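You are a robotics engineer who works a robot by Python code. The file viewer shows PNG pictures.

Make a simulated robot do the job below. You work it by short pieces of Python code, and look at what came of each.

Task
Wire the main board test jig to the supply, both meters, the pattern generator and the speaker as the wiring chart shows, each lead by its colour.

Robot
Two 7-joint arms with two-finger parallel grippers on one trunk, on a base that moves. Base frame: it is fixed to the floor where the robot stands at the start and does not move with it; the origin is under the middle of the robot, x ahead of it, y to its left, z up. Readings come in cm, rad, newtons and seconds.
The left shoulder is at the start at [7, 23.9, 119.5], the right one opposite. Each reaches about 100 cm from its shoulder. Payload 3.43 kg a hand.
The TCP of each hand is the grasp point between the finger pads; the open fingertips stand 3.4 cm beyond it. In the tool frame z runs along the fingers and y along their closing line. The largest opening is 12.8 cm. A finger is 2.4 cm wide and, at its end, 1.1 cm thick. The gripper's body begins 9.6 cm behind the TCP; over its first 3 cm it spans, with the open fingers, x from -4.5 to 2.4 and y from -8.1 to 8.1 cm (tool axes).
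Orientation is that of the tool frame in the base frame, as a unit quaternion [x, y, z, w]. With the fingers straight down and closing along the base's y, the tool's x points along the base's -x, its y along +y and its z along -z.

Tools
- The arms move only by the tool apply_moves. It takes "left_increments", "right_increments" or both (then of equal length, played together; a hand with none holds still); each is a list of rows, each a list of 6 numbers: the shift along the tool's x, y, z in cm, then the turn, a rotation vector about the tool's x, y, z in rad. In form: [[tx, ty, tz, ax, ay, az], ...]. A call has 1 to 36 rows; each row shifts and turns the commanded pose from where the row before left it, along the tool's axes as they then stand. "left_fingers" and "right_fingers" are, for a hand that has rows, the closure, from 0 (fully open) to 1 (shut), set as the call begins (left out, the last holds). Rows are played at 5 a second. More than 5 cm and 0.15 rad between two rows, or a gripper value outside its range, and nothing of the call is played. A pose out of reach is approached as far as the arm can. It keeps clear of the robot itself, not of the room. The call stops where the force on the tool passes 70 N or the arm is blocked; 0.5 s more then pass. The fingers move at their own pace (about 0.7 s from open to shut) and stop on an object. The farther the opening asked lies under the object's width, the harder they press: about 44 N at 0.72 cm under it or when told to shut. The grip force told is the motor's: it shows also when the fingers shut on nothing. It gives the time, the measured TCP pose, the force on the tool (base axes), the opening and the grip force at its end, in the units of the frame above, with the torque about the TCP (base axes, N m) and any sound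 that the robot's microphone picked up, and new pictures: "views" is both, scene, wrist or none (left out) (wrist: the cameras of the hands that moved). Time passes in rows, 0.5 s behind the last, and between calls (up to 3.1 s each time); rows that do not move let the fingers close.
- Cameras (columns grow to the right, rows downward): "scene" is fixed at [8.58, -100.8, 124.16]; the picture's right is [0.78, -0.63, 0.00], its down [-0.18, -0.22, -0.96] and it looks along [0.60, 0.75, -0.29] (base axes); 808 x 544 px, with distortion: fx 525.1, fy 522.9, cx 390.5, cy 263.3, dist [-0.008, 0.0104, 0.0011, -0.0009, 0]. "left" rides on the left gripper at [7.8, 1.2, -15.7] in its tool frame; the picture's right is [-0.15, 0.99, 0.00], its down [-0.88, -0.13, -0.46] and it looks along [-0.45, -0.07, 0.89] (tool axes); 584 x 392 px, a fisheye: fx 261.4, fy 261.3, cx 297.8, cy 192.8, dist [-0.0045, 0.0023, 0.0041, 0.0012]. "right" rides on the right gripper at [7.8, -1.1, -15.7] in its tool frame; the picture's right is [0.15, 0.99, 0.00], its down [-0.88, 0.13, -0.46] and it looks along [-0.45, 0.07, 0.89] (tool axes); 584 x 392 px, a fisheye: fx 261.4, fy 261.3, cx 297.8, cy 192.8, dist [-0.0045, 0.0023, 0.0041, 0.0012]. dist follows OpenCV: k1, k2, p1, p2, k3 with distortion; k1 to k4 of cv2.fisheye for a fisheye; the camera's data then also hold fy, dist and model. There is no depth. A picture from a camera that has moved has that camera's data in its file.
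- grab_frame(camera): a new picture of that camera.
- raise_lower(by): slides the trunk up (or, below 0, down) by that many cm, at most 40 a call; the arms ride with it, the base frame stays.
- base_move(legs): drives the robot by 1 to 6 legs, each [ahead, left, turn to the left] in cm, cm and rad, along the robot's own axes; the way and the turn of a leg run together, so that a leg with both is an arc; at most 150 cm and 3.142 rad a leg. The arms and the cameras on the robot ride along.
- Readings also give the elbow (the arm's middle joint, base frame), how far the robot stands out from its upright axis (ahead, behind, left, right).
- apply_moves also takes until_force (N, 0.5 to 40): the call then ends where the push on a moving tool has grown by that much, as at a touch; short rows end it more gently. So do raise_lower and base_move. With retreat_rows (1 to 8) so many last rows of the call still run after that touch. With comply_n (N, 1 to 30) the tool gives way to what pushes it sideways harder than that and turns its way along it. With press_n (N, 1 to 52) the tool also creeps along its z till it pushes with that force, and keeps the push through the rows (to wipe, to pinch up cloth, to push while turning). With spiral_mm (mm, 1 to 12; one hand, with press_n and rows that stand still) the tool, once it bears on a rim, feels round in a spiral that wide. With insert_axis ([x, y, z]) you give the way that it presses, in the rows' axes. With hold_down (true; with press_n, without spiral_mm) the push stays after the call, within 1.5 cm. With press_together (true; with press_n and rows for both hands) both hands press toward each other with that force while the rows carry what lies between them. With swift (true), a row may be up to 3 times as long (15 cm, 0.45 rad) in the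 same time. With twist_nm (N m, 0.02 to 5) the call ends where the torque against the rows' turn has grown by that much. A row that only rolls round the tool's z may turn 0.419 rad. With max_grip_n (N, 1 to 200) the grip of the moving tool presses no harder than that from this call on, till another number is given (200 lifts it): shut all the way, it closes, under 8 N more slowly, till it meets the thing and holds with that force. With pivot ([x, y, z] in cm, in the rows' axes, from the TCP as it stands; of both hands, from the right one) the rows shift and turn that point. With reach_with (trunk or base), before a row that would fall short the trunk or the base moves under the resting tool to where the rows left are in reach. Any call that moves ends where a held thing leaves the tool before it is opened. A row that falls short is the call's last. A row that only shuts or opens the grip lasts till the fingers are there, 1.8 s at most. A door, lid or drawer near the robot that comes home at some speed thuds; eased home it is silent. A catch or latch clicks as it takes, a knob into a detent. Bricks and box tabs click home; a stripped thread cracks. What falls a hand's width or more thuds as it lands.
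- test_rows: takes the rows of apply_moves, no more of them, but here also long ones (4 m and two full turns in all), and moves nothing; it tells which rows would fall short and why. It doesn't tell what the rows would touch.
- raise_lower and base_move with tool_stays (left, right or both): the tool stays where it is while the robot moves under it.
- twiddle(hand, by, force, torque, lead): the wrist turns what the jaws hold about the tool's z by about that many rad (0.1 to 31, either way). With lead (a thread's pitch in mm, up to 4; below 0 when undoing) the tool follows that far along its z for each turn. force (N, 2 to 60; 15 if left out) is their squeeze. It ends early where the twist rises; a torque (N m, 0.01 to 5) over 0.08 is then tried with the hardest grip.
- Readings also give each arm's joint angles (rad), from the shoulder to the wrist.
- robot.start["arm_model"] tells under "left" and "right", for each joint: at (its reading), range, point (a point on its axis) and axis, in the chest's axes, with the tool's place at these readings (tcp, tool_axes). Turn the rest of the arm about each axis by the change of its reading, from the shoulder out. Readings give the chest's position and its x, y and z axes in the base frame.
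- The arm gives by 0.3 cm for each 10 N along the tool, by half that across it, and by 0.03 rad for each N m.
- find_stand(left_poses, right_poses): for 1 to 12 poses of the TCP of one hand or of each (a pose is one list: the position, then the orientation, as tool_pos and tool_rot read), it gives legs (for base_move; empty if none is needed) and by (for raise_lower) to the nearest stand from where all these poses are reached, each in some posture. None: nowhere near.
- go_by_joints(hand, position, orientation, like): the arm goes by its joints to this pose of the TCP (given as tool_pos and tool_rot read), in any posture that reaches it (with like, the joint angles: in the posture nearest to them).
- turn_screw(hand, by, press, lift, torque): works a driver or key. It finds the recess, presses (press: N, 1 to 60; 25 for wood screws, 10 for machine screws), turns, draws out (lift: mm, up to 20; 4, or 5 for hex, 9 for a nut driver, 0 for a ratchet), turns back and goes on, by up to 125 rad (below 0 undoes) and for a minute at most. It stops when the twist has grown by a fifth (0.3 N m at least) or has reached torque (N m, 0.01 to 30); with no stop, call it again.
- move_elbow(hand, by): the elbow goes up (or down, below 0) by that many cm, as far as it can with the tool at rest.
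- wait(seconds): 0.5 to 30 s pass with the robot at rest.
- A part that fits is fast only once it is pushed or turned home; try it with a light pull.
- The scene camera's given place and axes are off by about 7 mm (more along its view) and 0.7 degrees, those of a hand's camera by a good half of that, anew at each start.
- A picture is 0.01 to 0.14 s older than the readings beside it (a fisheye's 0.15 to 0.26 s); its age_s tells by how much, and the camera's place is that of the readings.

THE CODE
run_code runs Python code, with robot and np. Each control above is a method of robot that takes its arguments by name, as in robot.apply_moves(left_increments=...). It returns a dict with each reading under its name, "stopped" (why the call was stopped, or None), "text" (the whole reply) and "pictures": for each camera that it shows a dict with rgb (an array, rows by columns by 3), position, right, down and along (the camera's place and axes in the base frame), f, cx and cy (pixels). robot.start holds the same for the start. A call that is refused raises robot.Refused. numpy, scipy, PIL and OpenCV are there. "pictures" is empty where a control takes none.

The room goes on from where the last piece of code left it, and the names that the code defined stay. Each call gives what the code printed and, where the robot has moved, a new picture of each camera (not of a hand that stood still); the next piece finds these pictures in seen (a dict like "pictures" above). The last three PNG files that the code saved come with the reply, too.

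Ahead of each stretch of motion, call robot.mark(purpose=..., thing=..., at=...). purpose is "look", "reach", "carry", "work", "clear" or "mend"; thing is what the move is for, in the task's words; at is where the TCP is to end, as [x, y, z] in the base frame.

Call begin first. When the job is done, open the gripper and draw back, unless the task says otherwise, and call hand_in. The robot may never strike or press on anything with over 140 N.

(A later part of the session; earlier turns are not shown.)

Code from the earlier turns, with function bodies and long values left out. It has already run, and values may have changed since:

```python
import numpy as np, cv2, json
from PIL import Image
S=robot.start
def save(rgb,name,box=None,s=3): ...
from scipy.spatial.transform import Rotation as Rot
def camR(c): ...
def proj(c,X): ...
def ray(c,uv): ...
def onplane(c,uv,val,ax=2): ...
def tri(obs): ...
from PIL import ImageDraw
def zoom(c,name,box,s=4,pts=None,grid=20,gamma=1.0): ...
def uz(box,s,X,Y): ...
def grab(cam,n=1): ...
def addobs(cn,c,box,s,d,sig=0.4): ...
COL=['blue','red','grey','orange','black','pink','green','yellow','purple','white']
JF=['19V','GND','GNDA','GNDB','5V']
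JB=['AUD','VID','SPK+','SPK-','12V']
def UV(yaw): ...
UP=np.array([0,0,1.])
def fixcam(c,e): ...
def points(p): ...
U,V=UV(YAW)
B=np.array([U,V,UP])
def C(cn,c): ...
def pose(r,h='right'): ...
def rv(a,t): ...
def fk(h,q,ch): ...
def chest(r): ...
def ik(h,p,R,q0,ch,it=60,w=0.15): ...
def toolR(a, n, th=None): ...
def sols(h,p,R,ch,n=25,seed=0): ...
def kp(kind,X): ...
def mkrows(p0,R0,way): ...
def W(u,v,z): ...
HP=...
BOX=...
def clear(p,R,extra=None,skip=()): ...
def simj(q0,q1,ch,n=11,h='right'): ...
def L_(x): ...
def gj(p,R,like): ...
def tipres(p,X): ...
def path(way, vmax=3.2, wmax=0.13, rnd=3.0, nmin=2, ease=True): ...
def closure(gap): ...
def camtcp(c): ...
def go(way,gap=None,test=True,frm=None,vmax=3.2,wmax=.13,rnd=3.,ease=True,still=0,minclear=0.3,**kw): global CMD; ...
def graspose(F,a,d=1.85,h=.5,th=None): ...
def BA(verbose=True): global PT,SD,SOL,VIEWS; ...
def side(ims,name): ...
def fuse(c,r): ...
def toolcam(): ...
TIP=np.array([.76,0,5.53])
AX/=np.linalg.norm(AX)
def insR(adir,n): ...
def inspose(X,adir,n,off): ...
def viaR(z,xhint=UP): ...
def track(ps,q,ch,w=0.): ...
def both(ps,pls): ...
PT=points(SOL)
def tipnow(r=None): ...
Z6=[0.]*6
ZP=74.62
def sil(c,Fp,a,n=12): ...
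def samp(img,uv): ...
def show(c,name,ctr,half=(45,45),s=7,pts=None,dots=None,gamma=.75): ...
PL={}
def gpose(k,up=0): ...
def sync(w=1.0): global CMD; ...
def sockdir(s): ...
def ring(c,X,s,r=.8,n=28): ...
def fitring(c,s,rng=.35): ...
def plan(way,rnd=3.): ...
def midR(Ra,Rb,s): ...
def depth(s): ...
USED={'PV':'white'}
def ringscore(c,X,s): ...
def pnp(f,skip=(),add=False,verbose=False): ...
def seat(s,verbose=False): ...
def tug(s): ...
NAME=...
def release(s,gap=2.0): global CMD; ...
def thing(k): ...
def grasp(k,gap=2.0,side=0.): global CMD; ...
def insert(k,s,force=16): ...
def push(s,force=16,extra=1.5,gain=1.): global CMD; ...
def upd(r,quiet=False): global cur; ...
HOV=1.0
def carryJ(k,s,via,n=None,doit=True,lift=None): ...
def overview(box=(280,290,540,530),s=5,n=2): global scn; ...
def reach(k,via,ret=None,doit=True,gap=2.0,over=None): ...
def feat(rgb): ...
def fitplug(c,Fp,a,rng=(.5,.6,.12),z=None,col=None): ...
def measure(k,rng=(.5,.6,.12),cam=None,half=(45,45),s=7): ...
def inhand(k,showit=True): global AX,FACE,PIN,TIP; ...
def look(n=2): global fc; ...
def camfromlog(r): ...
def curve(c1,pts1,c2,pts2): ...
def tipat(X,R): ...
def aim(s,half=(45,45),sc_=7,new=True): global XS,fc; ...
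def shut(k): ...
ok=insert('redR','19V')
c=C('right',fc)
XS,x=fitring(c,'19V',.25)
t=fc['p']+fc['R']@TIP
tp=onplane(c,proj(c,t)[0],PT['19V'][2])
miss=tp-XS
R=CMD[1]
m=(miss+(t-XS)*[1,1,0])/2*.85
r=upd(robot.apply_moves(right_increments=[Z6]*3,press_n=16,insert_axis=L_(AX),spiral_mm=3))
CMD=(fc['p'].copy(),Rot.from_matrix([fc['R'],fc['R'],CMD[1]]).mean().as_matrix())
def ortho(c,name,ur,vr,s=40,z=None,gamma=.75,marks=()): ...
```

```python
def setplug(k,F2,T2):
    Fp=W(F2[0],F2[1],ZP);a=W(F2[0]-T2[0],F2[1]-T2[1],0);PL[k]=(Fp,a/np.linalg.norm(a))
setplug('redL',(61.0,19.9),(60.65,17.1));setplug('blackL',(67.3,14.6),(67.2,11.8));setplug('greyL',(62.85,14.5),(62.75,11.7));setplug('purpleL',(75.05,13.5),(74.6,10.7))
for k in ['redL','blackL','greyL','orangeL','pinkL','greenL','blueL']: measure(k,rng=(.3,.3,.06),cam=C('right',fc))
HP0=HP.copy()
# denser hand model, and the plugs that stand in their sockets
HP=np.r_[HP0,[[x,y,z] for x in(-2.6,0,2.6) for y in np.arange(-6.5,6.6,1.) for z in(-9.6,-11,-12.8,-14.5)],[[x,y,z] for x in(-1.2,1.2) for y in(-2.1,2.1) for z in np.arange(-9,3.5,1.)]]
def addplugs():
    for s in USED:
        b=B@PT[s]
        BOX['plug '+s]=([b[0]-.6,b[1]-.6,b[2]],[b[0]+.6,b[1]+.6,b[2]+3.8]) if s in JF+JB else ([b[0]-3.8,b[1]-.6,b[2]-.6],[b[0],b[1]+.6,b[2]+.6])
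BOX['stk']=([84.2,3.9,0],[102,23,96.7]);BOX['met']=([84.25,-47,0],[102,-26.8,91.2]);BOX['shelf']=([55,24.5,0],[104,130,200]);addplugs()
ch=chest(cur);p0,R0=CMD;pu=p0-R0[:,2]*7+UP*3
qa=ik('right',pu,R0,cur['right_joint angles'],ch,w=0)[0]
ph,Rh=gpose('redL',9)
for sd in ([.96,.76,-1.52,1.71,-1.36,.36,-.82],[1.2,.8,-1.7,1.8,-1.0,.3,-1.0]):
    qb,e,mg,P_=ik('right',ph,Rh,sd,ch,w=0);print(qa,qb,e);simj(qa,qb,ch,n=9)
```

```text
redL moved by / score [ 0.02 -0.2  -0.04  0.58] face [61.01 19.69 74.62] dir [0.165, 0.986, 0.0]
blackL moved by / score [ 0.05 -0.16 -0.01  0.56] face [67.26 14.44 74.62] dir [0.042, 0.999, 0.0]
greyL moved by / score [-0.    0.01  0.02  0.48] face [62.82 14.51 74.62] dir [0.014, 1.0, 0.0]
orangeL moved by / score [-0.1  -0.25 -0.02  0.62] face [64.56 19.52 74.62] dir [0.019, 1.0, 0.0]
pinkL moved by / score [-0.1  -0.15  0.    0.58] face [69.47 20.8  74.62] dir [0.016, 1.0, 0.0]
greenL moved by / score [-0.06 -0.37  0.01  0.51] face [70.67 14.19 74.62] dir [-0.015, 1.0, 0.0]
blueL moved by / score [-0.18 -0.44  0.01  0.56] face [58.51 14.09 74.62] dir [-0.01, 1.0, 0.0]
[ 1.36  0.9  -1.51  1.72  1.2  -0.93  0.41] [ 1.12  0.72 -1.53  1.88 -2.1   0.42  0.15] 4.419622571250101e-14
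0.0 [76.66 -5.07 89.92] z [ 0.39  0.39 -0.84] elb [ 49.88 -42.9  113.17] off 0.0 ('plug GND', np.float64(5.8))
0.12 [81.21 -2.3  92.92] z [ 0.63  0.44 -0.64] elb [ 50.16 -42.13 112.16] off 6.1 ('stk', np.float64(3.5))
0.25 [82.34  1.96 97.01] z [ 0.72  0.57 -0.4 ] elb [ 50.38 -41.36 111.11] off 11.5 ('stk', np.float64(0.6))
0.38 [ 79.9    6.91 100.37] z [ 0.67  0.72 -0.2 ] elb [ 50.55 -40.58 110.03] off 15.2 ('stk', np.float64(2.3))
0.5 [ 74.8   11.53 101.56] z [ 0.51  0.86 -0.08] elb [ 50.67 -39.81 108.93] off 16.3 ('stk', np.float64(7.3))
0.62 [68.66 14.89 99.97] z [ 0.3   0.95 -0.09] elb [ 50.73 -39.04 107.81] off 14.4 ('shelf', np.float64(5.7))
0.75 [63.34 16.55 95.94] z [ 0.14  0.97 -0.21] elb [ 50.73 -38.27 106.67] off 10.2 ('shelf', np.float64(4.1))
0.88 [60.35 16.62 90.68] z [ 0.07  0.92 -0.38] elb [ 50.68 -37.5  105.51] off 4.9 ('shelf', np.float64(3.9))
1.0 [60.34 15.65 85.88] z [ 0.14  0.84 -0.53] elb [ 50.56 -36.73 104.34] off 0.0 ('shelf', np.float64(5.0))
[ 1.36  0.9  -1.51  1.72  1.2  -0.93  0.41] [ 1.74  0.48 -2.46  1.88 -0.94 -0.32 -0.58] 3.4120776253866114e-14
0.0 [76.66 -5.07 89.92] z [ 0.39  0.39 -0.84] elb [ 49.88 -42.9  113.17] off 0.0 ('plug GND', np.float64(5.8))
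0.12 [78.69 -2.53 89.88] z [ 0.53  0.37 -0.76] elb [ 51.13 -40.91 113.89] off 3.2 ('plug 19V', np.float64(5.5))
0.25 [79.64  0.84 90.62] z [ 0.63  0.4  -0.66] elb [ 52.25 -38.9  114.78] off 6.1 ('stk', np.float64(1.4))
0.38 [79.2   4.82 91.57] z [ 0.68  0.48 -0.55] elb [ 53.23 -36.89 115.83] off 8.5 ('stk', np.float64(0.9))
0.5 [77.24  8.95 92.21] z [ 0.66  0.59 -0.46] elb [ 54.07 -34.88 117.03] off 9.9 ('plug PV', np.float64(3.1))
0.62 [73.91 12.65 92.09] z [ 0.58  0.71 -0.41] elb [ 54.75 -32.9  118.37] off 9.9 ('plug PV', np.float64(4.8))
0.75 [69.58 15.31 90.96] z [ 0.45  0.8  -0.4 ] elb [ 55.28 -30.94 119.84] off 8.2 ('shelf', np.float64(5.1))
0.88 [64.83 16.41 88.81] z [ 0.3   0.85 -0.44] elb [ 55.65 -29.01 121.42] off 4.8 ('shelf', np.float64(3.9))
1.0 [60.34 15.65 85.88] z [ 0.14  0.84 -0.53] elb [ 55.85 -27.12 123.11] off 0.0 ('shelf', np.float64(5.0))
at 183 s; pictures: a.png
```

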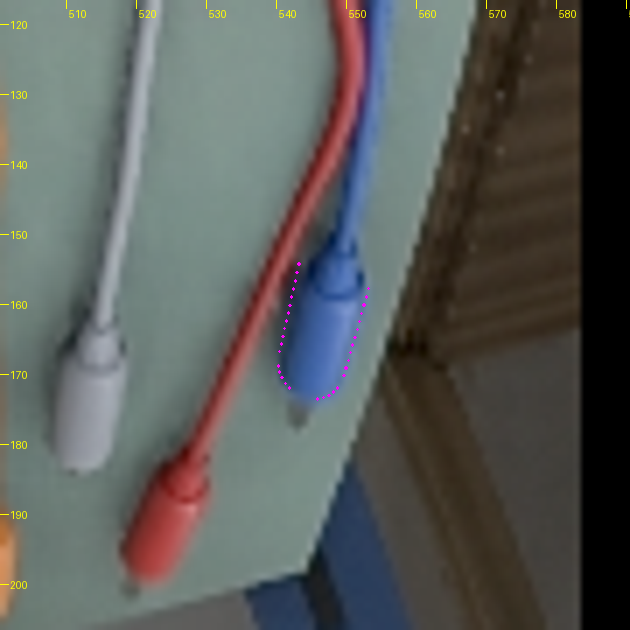

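```python
def jvias(qa,qb,pts,ts):
    ch=chest(cur);return [(p,fk('right',qa+(qb-qa)*t,ch)[1]) for p,t in zip(pts,ts)]
qb=ik('right',ph,Rh,[1.5,.65,-2.1,1.85,-.9,0.,-.8],ch,w=0)[0];print(qb)
ph2,_=gpose('redL',2.5)
ts=[.25,.5,.75];way=[(pu,R0)]+jvias(qa,qb,[pu+(ph-pu)*t+UP*2*np.sin(t*np.pi) for t in ts],ts)+[(ph,Rh),(ph2,Rh)]
ps=path([CMD]+way,rnd=2.5,wmax=.14);print(len(ps),min((clear(*x,skip=('table','plug 19V')) for x in ps[3:]),key=lambda x:x[1]));print(track(ps,cur['right_joint angles'],ch)[::3])
print(robot.test_rows(right_increments=mkrows(*CMD,ps)[:36])['text'])
# probe: can the plug then be carried to SUPPLY PLUS?
pg,Rg=gpose('redL');pI,RI=inspose(PT['SP'],U,UP,1.)
ps2=path([(pg,Rg),(pg+UP*6,Rg),(pI+W(-4,1,3),RI),(pI,RI)],vmax=6,wmax=.25,ease=False)
allp=ps[1::2]+[ps[-1],(pg,Rg)]+ps2;print(len(allp),robot.test_rows(right_increments=mkrows(*CMD,allp))['text'])
```

```text
[ 1.69  0.52 -2.38  1.88 -0.83 -0.27 -0.73]
32 ('shelf', np.float64(5.0))
[[ 1.26  0.79 -1.54  1.55  1.14 -0.81  0.37  0.  ]
 [ 1.35  0.89 -1.52  1.74  1.16 -0.93  0.4   0.  ]
 [ 1.36  0.89 -1.59  1.89  0.84 -0.93  0.33  0.  ]
 [ 1.34  0.87 -1.65  2.    0.54 -0.92  0.2   0.  ]
 [ 1.34  0.86 -1.73  2.05  0.3  -0.88  0.01  0.  ]
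 [ 1.35  0.84 -1.82  2.07  0.08 -0.8  -0.21  0.  ]
 [ 1.38  0.82 -1.92  2.05 -0.1  -0.67 -0.42  0.  ]
 [ 1.44  0.78 -2.02  2.01 -0.25 -0.53 -0.63  0.  ]
 [ 1.51  0.72 -2.12  1.96 -0.39 -0.38 -0.82  0.  ]
 [ 1.59  0.63 -2.22  1.9  -0.52 -0.25 -0.98  0.  ]
 [ 1.48  0.58 -2.2   1.79 -0.65 -0.19 -1.07  0.  ]]
every row is in reach
26 every row is in reach
at 183 s; pictures: scene
```

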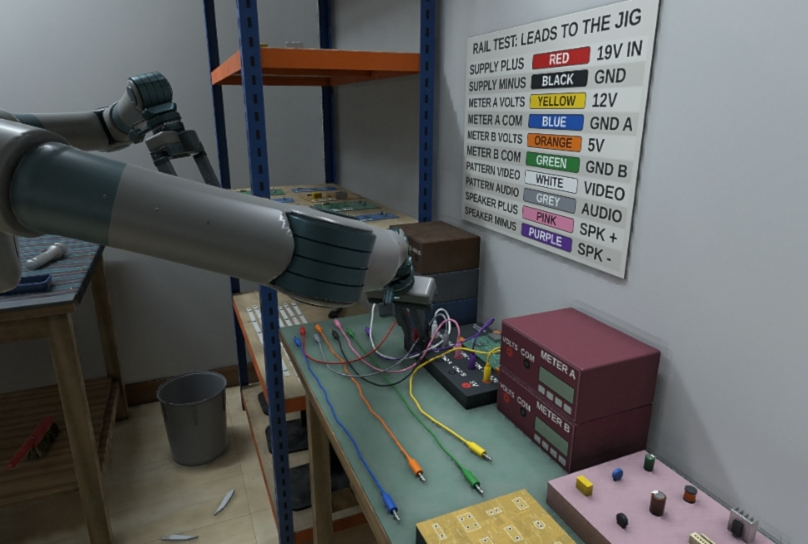

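```python
robot.mark(purpose='reach',thing=thing('redL'),at=L_(gpose('redL')[0]))
r=go(way,gap=2.0,minclear=0.2,rnd=2.5,wmax=.14);measure('redL',half=(45,50),s=6)
```

```text
t 190.3 stop  | tcp [60.46 15.64 79.  ] F [-0.38 -0.84 -0.3 ] gap 2.04 q [ 1.44  0.58 -2.19  1.77 -0.67 -0.2  -1.08] elbow [ 54.81 -30.94 112.3 ] heard None
   rows 32 clear ('plug GND', np.float64(1.0)) err [ 0.13 -0.01 -0.38] rot err [0.006, -0.006, -0.003]
redL moved by / score [ 0.07 -0.02  0.04  0.58] face [60.88 19.7  74.62] dir [0.125, 0.992, 0.0]
at 190 s; pictures: scene, right, a.png
```

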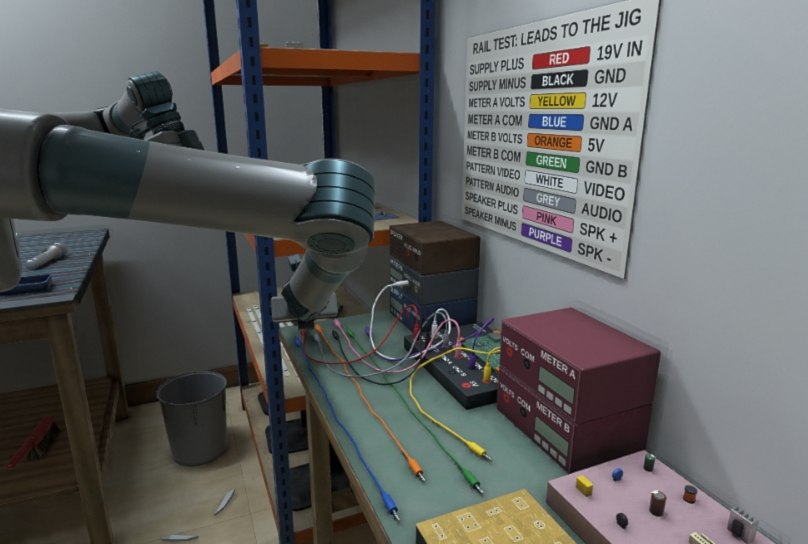

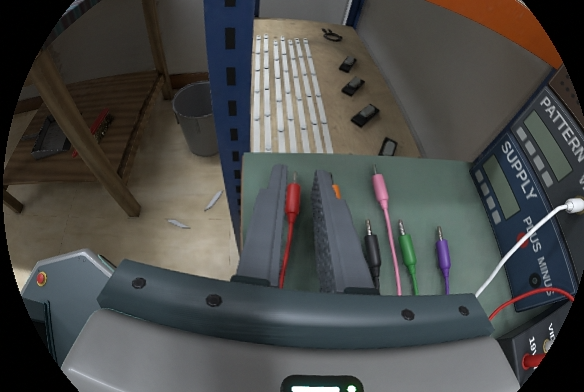

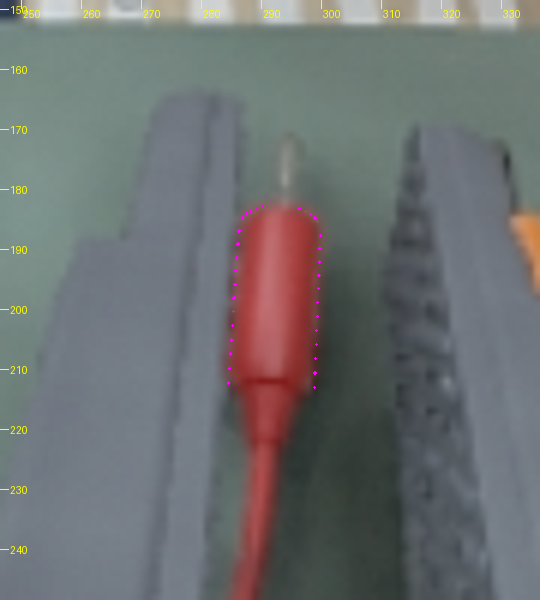

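```python
def syncR(w): 
    global CMD
    CMD=(CMD[0],midR(CMD[1],fc['R'],w))
syncR(.7);sync(.6)
def carryI(k,s,via,doit=True,lift=None,pre=None):
    p0,R0=CMD;pI,RI=inspose(PT[s],U,UP,HOV)
    way=[(p0+(UP*5 if lift is None else lift),R0)]+[(p,midR(R0,RI,t) if np.isscalar(t) else t) for p,t in via]+[(pI+(-U*4 if pre is None else pre),RI),(pI,RI)]
    if not doit: return plan(way,rnd=2.)
    robot.mark(purpose='carry',thing=k[:-1]+' lead to '+NAME[s],at=L_(inspose(PT[s],U,UP,0)[0]))
    r=go(way,vmax=2.4,wmax=.12,rnd=2.);aim(s);print('   fused-cmd',B@(fc['p']-CMD[0]))
if grasp('redL'): carryI('redL','SP',[(W(70,15.5,82),.8)],doit=False,pre=W(-3.5,1.5,0))
```

```text
t 192.3 stop  | tcp [60.44 15.53 76.87] F [-0.47  0.17  0.5 ] gap 2.04 q [ 1.34  0.59 -2.09  1.71 -0.75 -0.11 -1.1 ] elbow [ 54.26 -31.48 109.28] heard None
   rows 8 clear ('shelf', np.float64(5.0)) err [ 0.07 -0.11  0.24] rot err [0.002, -0.004, -0.004]
gap 1.03 F [0.36 0.21 0.2 ]
corner reading off by 0.02
in hand: shift 0.04 face [0.36 0.   4.78] ax [0.53 0.   0.85]
16 ('stk', np.float64(1.1))
[[ 1.37  0.59 -2.1   1.71 -0.74 -0.1  -1.09  0.  ]
 [ 1.6   0.47 -2.37  1.87 -0.39 -0.56 -1.02  0.  ]
 [ 1.59  0.31 -2.36  1.87  0.03 -1.03 -0.98  0.  ]
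 [ 1.52  0.19 -2.26  1.66  0.38 -1.32 -0.91  0.  ]]
every row is in reach
at 193 s; pictures: scene, right, a.png
```

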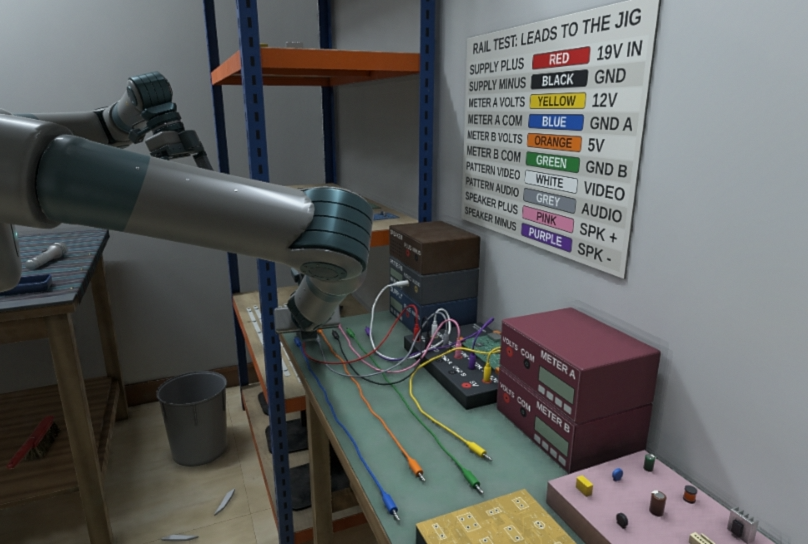

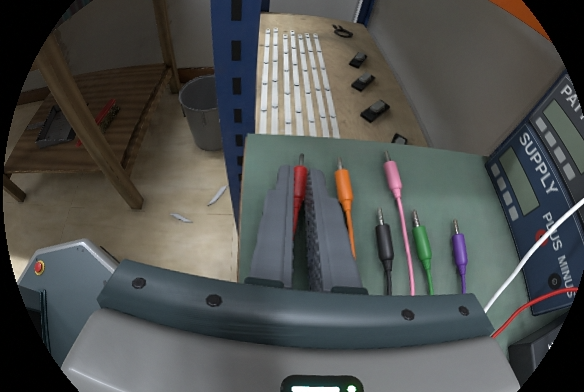

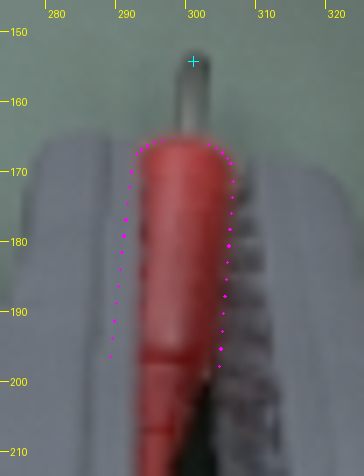

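```python
carryI('redL','SP',[(W(69,15,86),.75)],lift=W(1,0,9),pre=W(-2.5,2.,0.3))
```

```text
t 197.9 stop  | tcp [76.93 11.42 80.07] F [-0.01 -0.32 -0.6 ] gap 1.03 q [ 1.42  0.26 -2.1   1.54  0.36 -1.34 -1.04] elbow [ 55.53 -17.09 111.29] heard None
   rows 20 clear ('stk', np.float64(3.4)) err [-0.37  0.11 -0.02] rot err [-0.001, -0.007, 0.001]
pnp ['SP', 'SM', 'PA', 'BV', 'GNDB', '5V'] [0.09 0.04 0.05] rms px 0.13
SP ring off [0.01 0.01 0.82] score [2.42 1.  ] dist 1.23 pin line misses by [-0.    0.18  0.08]
   fused-cmd [-0.25  0.17  0.03]
at 198 s; pictures: scene, right, a.png
```

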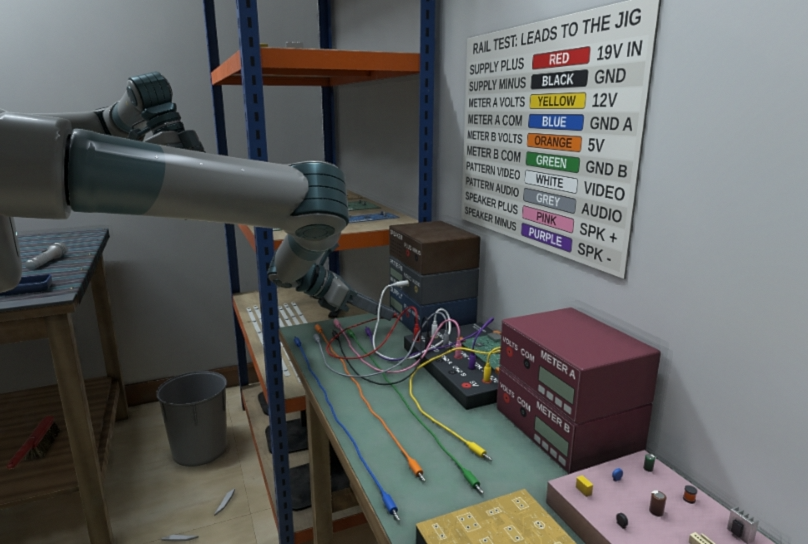

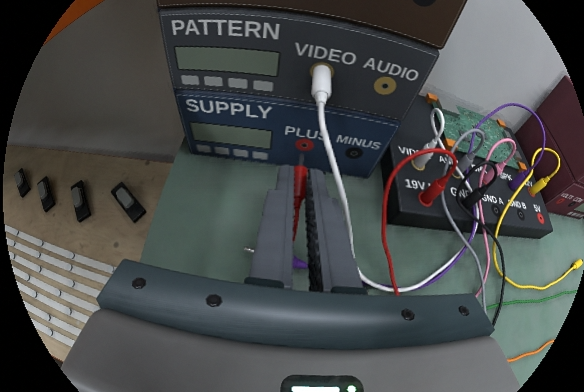

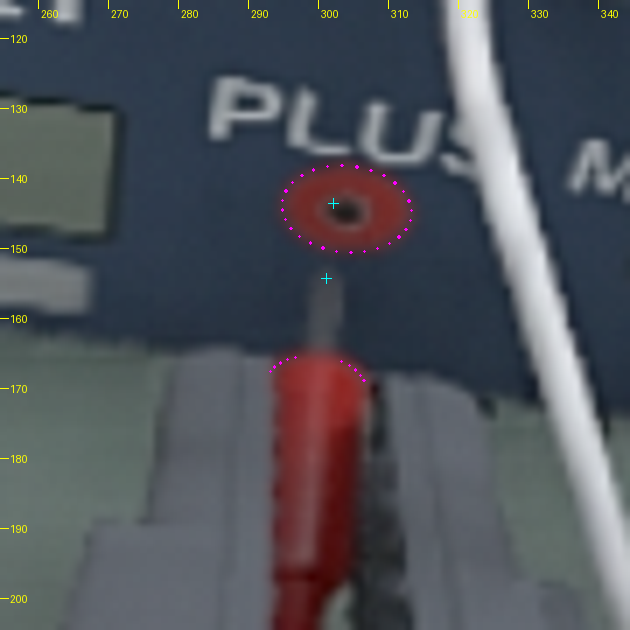

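```python
def insert(k,s,force=16,gain=.55):
    global CMD
    d=sockdir(s);t=fc['p']+fc['R']@TIP;ax=fc['R']@AX;dist=((XS-t)@d)/(ax@d);miss=(t+ax*dist-XS)*gain;R=CMD[1]
    robot.mark(purpose='work',thing=k[:-1]+' plug into '+NAME[s],at=L_(fc['p']+d*(dist+PIN)))
    a_=max(dist-.35,0)
    r=upd(robot.apply_moves(right_increments=[L_(np.r_[R.T@(-miss)+AX*a_/2,0,0,0]),L_(np.r_[AX*a_/2,0,0,0])]),quiet=True);t0=r['time_s']
    r=upd(robot.apply_moves(right_increments=[Z6]*3,press_n=force,insert_axis=L_(AX),spiral_mm=3),quiet=True);look()
    print('press %.1f s:'%(r['time_s']-t0),(r['stopped'] or '')[30:90],'| heard',r.get('heard'),'went',B@np.array(r.get('the right tool went since the first touch',[0,0,0])),'depth %.2f of %.2f'%(depth(s),PIN),'F',B@np.array(r['right_force']),'gap',r['right_finger_gap'])
    CMD=(fc['p'].copy(),midR(R,fc['R'],.7))
    show(C('right',fc),'a.png',(300,170),half=(35,35),s=6,dots=np.r_[ring(C('right',fc),PT[s],s)[0],sil(toolcam(),FACE,AX)[0][-10:]])
    g=seat(s)
    if r.get('heard') and g<.16:
        tug(s);USED[s]=k[:-1];addplugs();return True
    print('NOT HOME');return False
ok=insert('redL','SP')
if ok: release('SP');ortho(C('right',fc),'b.png',(68,84),(-6,22),s=25)
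```

```text
press 5.8 s:  it sank and bears again, or is held from two sides; the com | heard snap went [0.72 0.09 0.15] depth 1.63 of 1.60 F [-4.53 -0.19  1.4 ] gap 1.03
SP face gap -0.04 [ 0.04  0.04 -0.01]
pull: from 4.5 stopped in row 9 (ri now -2.6 heard None
SP face gap -0.04 [ 0.04  0.01 -0.04]
released: gap 2.03 F [-0.18  0.26  0.6 ] None
at 207 s; pictures: scene, right, a.png, b.png
```

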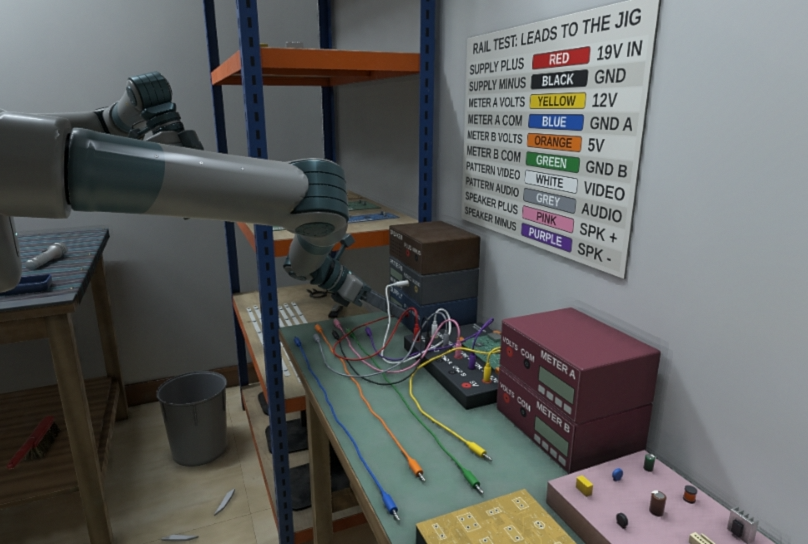

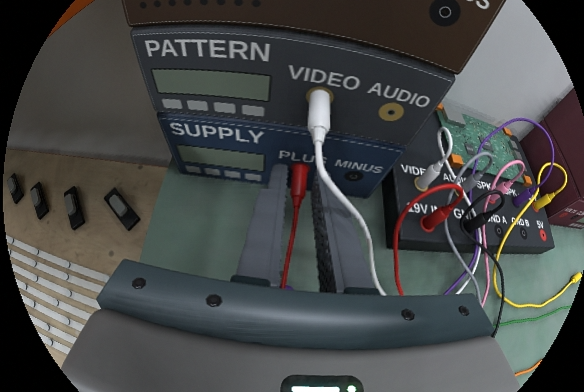

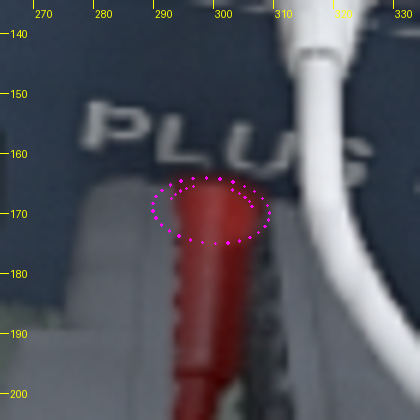

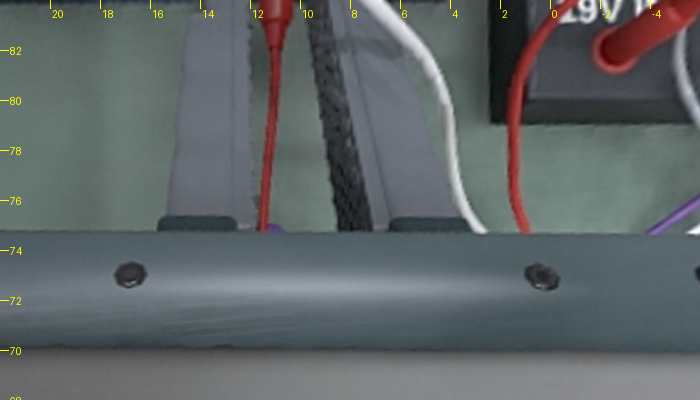

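```python
p0,R0=CMD
reach('blackL',[(W(68,11,86),.5)],ret=-R0[:,2]*7.5,gap=1.68,over=UP*4)
ortho(C('right',fc),'b.png',(58,80),(4,23),s=36,marks=[c_+'L' for c_ in ('black','grey','pink','green','purple','orange')])
```

```text
t 211.2 stop  | tcp [67.07 10.27 79.47] F [-0.29 -0.08 -0.7 ] gap 1.64 q [ 1.33  0.69 -1.95  1.52 -0.38  0.28 -1.54] elbow [ 52.69 -35.4  109.83] heard None
   rows 17 clear ('plug SP', np.float64(1.5)) err [-0.01 -0.08  0.09] rot err [-0.005, 0.013, -0.0]
blackL moved by / score [0.09 0.11 0.02 0.36] face [67.15 14.55 74.62] dir [0.025, 1.0, 0.0]
at 211 s; pictures: scene, right, a.png, b.png
```

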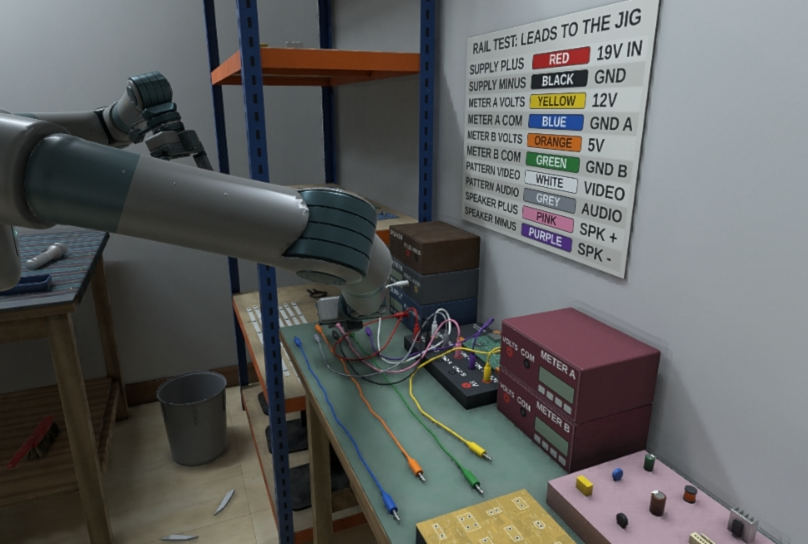

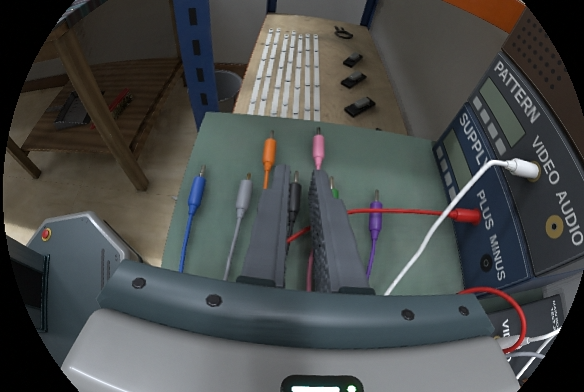

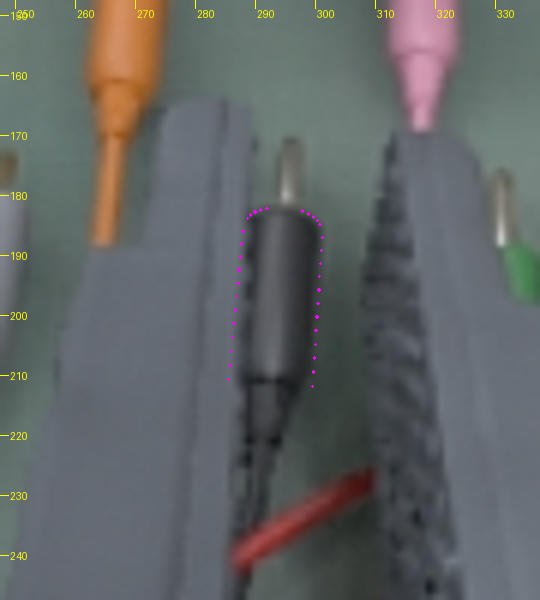

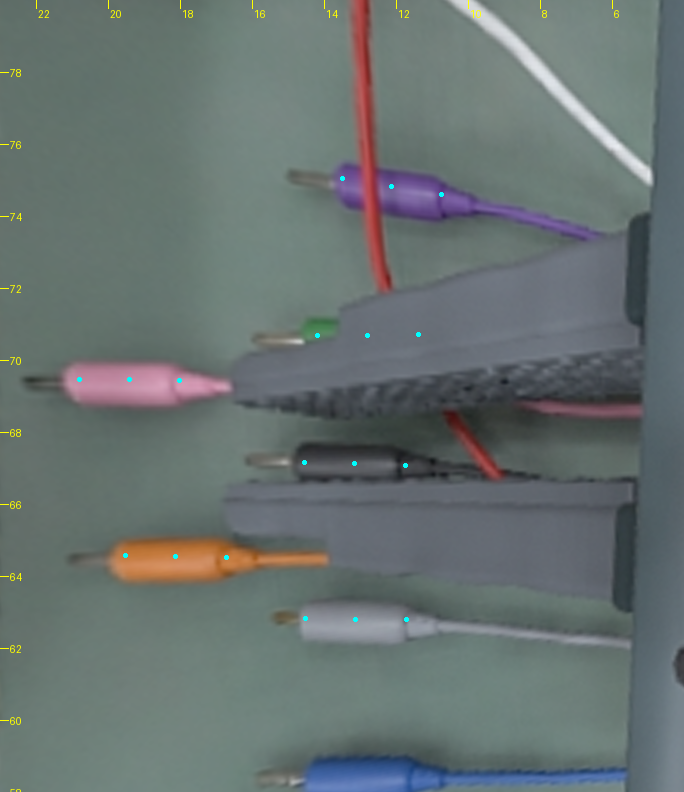

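```python
syncR(.8)
grasp('blackL',gap=1.68,side=-.12)
```

```text
t 213.9 stop stopped in row 9 (right hand): the force on the tool changed by as muc | tcp [66.99 10.58 76.9 ] F [-0.08  0.29  0.1 ] gap 1.65 q [ 1.25  0.67 -1.89  1.46 -0.39  0.31 -1.59] elbow [ 52.42 -34.79 107.15] heard None
   rows 9 clear ('jig', np.float64(6.4)) err [0.06 0.13 0.27] rot err [0.002, 0.004, -0.002]
gap 1.03 F [-1.07 -0.63  1.3 ]
corner reading off by 0.09
in hand: shift 0.18 face [0.31 0.   4.7 ] ax [0.53 0.   0.85]
at 214 s; pictures: scene, right, a.png
```

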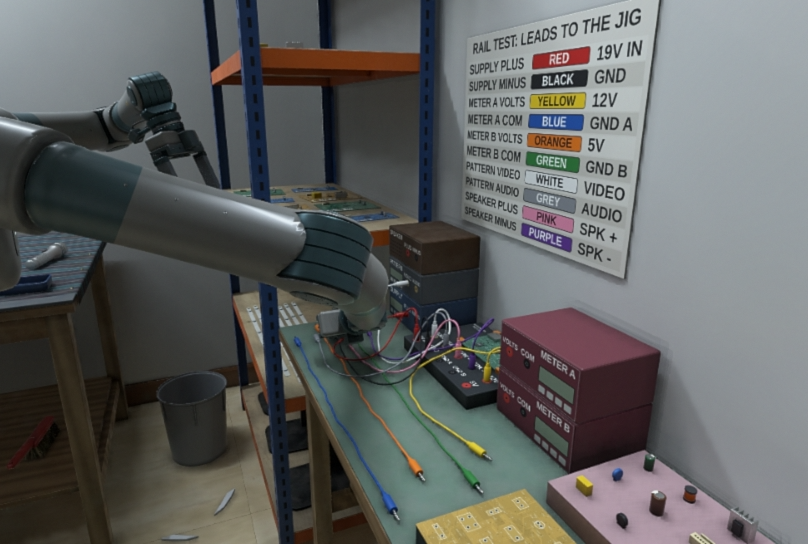

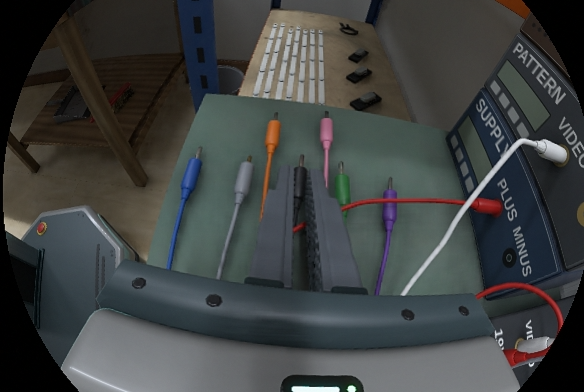

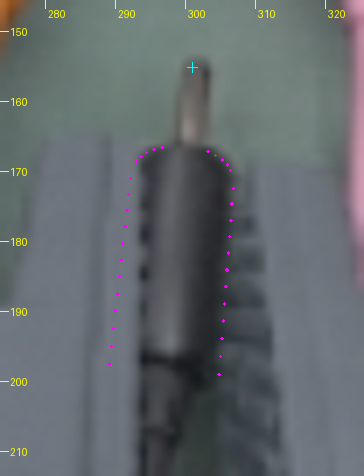

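```python
carryI('blackL','SM',[(W(66,7,88),.7)],lift=W(-3.5,-1,7),pre=W(-3,-.3,3))
```

```text
t 218.9 stop  | tcp [77.5  6.8 80.2] F [-0.58  0.56 -0.5 ] gap 1.03 q [ 1.39  0.37 -2.05  1.61  0.3  -1.34 -1.08] elbow [ 55.8  -22.08 110.41] heard None
   rows 20 clear ('plug SP', np.float64(1.9)) err [0.07 0.08 0.11] rot err [0.002, 0.007, -0.003]
pnp ['SM', 'PA', 'BV', 'GNDA', 'GNDB', '5V'] [-0.12 -0.08  0.1 ] rms px 0.10
SM ring off [0.02 0.   0.8 ] score [2.89 1.  ] dist 1.02 pin line misses by [0.   0.04 0.13]
   fused-cmd [-0.01  0.08  0.19]
at 219 s; pictures: scene, right, a.png
```

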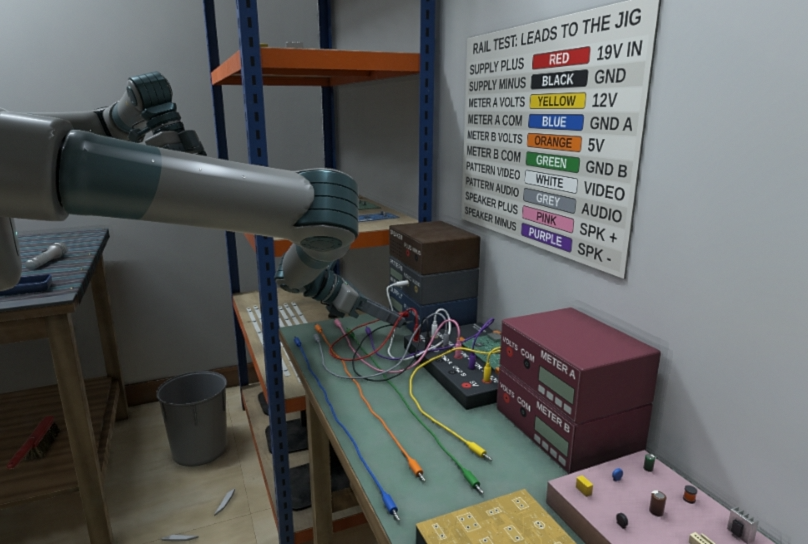

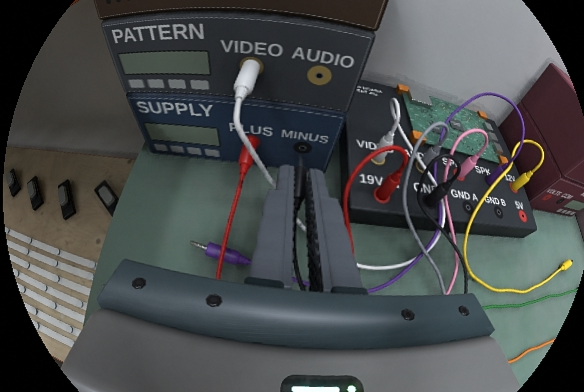

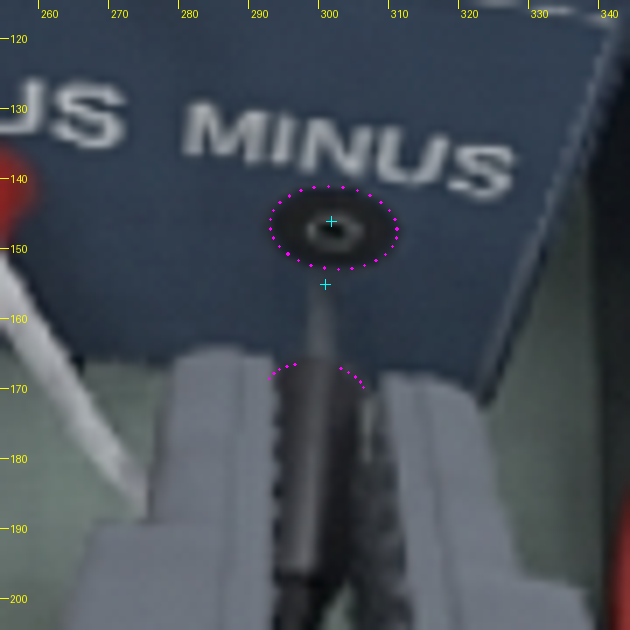

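```python
ok=insert('blackL','SM')
if ok: release('SM')
```

```text
press 4.7 s:  it sank and bears again, or is held from two sides; the com | heard snap went [1.16 0.04 0.1 ] depth 1.48 of 1.60 F [-2.31 -0.99  2.5 ] gap 1.03
SM face gap -0.03 [0.03 0.03 0.03]
pull: from 2.3 stopped in row 7 (ri now -2.3 heard None
SM face gap 0.03 [-0.03  0.02  0.  ]
released: gap 2.02 F [-0.1  -0.03  0.3 ] None
at 227 s; pictures: scene, right, a.png
```

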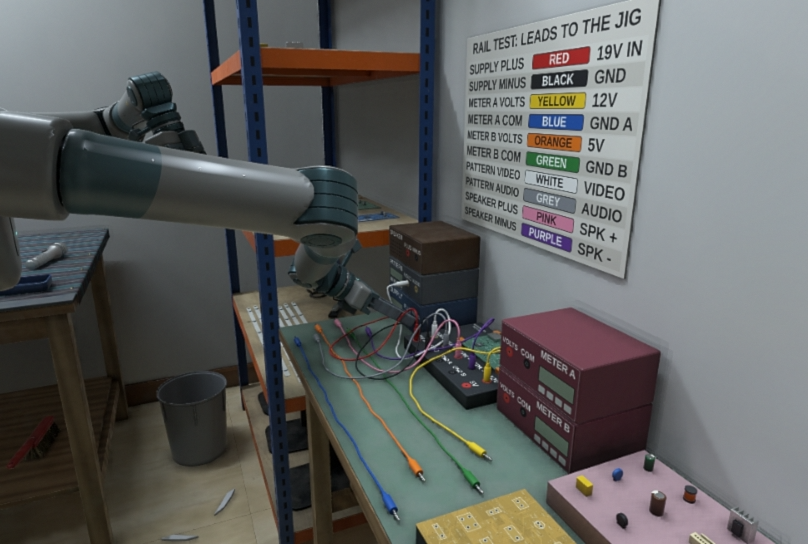

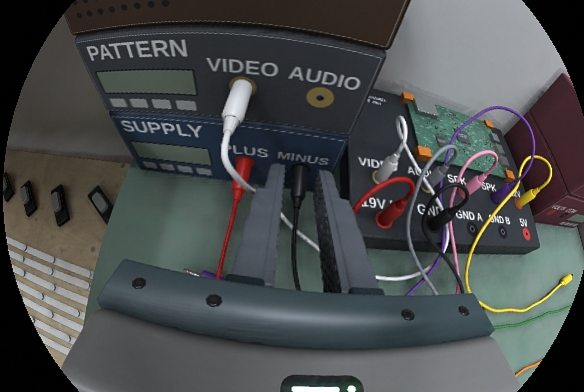

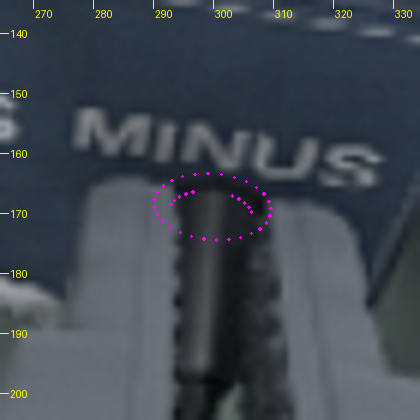

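```python
p0,R0=CMD
reach('greyL',[(W(66,9,86.5),.5)],ret=-R0[:,2]*8,gap=1.68,over=UP*4)
ortho(C('right',fc),'b.png',(56,80),(4,23),s=30,marks=[c_+'L' for c_ in ('grey','pink','green','purple','orange')])
```

```text
t 231.2 stop  | tcp [62.81 10.24 79.81] F [ 0.38  0.11 -0.3 ] gap 1.63 q [ 1.36  0.71 -2.02  1.66 -0.34  0.18 -1.58] elbow [ 52.55 -36.29 111.15] heard None
   rows 18 clear ('plug SM', np.float64(1.4)) err [ 0.04 -0.17  0.43] rot err [-0.004, 0.014, -0.007]
greyL moved by / score [ 0.09  0.05 -0.06  0.39] face [62.82 14.56 74.62] dir [0.075, 0.997, 0.0]
at 231 s; pictures: scene, right, a.png, b.png
```

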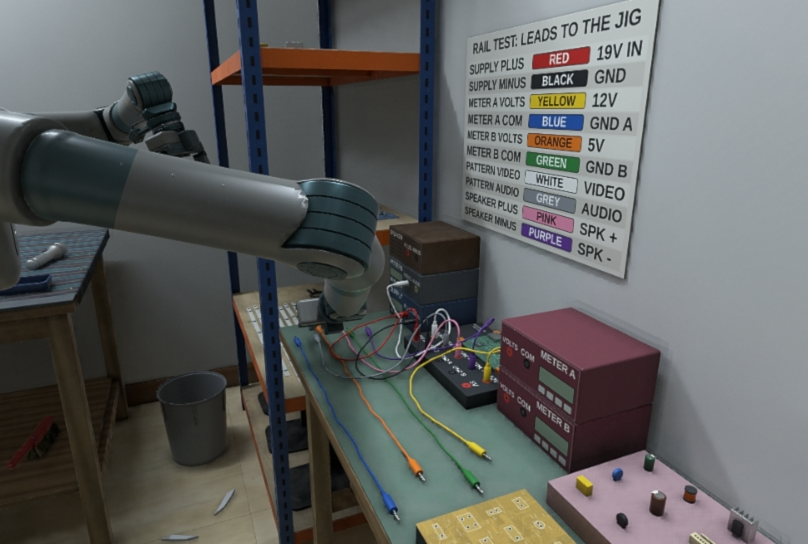

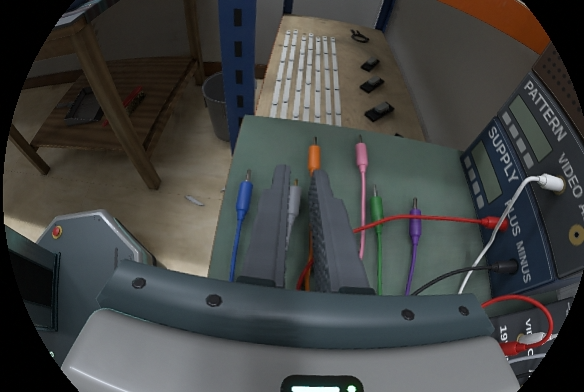

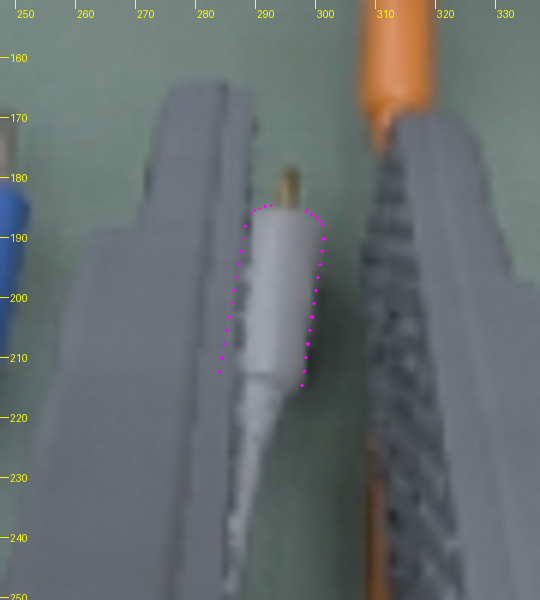

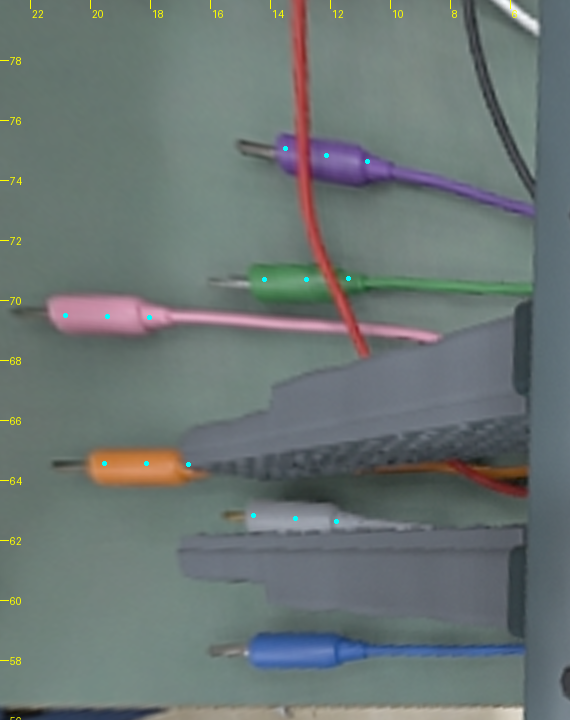

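```python
def grasp2(k,gap,side0,side1):
    global CMD
    sync(.8);pg,Rg=gpose(k);y=Rg[:,1]*np.sign(Rg[:,1]@U)
    r=go([(pg+y*side0+UP*1.3,Rg),(pg+y*side0+UP*.42,Rg),(pg+y*side1+UP*.38,Rg),(pg+y*side1-UP*.3,Rg)],gap=gap,vmax=.33,rnd=.15,ease=False,until_force=2.5,test=False,minclear=0)
    dz=pose(r)[0][2]-pg[2];CMD=(np.r_[pose(r)[0][:2],pg[2]+(dz if dz>.15 else -.08)],Rg)
    if dz>.17: print('TOUCHED EARLY, above plan by',dz);look();show(fc,'a.png',(300,190),half=(60,50),s=6);return False
    return shut(k)
setplug('greyL',(62.82,14.56),(62.70,11.76));syncR(.8)
grasp2('greyL',1.68,-.05,-.75)
```

```text
t 234.3 stop stopped in row 12 (right hand): the force on the tool changed by as mu | tcp [61.91 10.58 76.92] F [0.42 0.33 0.5 ] gap 1.63 q [ 1.28  0.71 -1.98  1.65 -0.36  0.14 -1.61] elbow [ 52.18 -36.33 108.64] heard None
   rows 12 clear ('shelf', np.float64(10.4)) err [0.02 0.09 0.34] rot err [-0.001, 0.007, 0.01]
gap 1.04 F [-0.06  0.19 -0.2 ]
corner reading off by 0.25
in hand: shift -0.02 face [0.31 0.   4.66] ax [0.53 0.   0.85]
at 235 s; pictures: scene, right, a.png
```

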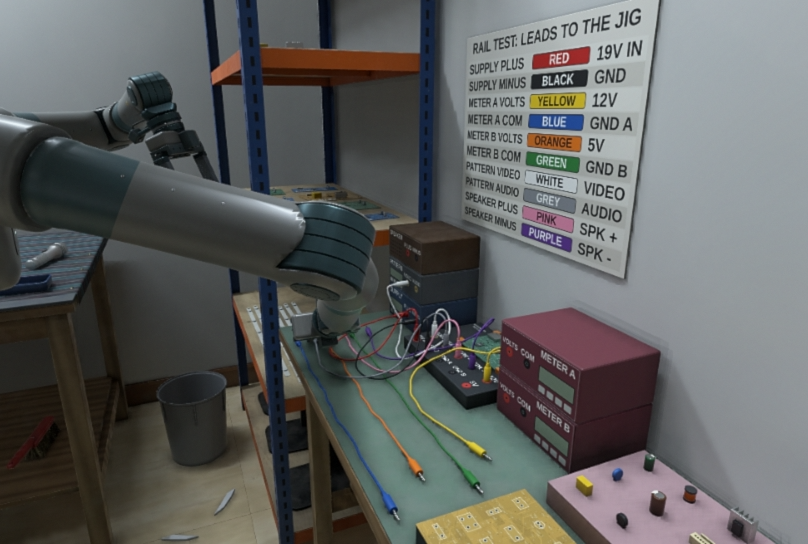

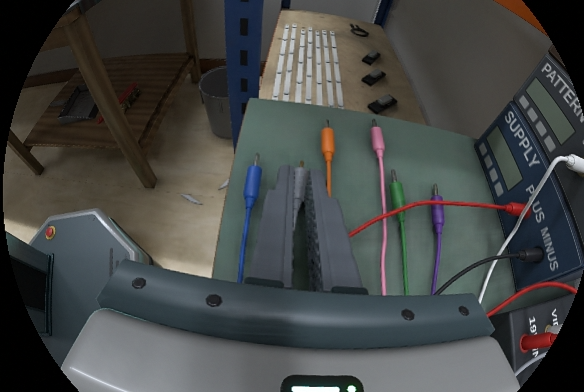

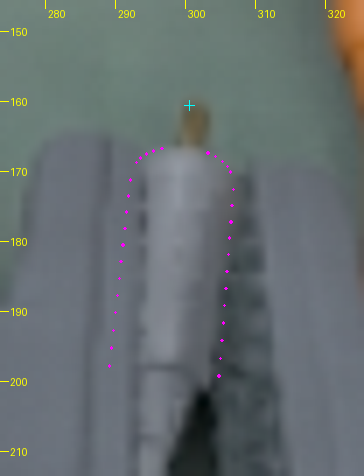

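```python
rd=FACE-toolcam()['position'];rd/=np.linalg.norm(rd);FACE=FACE+rd*[1,0,1]*.1;TIP=FACE+AX*PIN+np.array([0,.05,0])
carryI('greyL','PA',[(W(67,7.5,89),.7)],lift=W(0,-1,8),pre=W(-4,0,.5))
```

```text
t 239.4 stop  | tcp [77.96  6.83 87.87] F [0.42 1.06 0.4 ] gap 1.03 q [ 1.51  0.42 -2.    1.72  0.4  -1.38 -1.16] elbow [ 56.   -23.9  115.71] heard None
   rows 20 clear ('plug PV', np.float64(1.7)) err [-0.02  0.04 -0.01] rot err [0.002, 0.009, 0.006]
pnp ['PA', 'KP', 'KM', 'AV', 'BV', 'BC', 'GNDA', 'GNDB', '5V'] [-0.12 -0.05 -0.  ] rms px 0.22
PA ring off [-0.01 -0.    0.81] score [3.17 1.  ] dist 1.15 pin line misses by [ 0.    0.14 -0.1 ]
   fused-cmd [-0.13  0.09 -0.05]
at 239 s; pictures: scene, right, a.png
```

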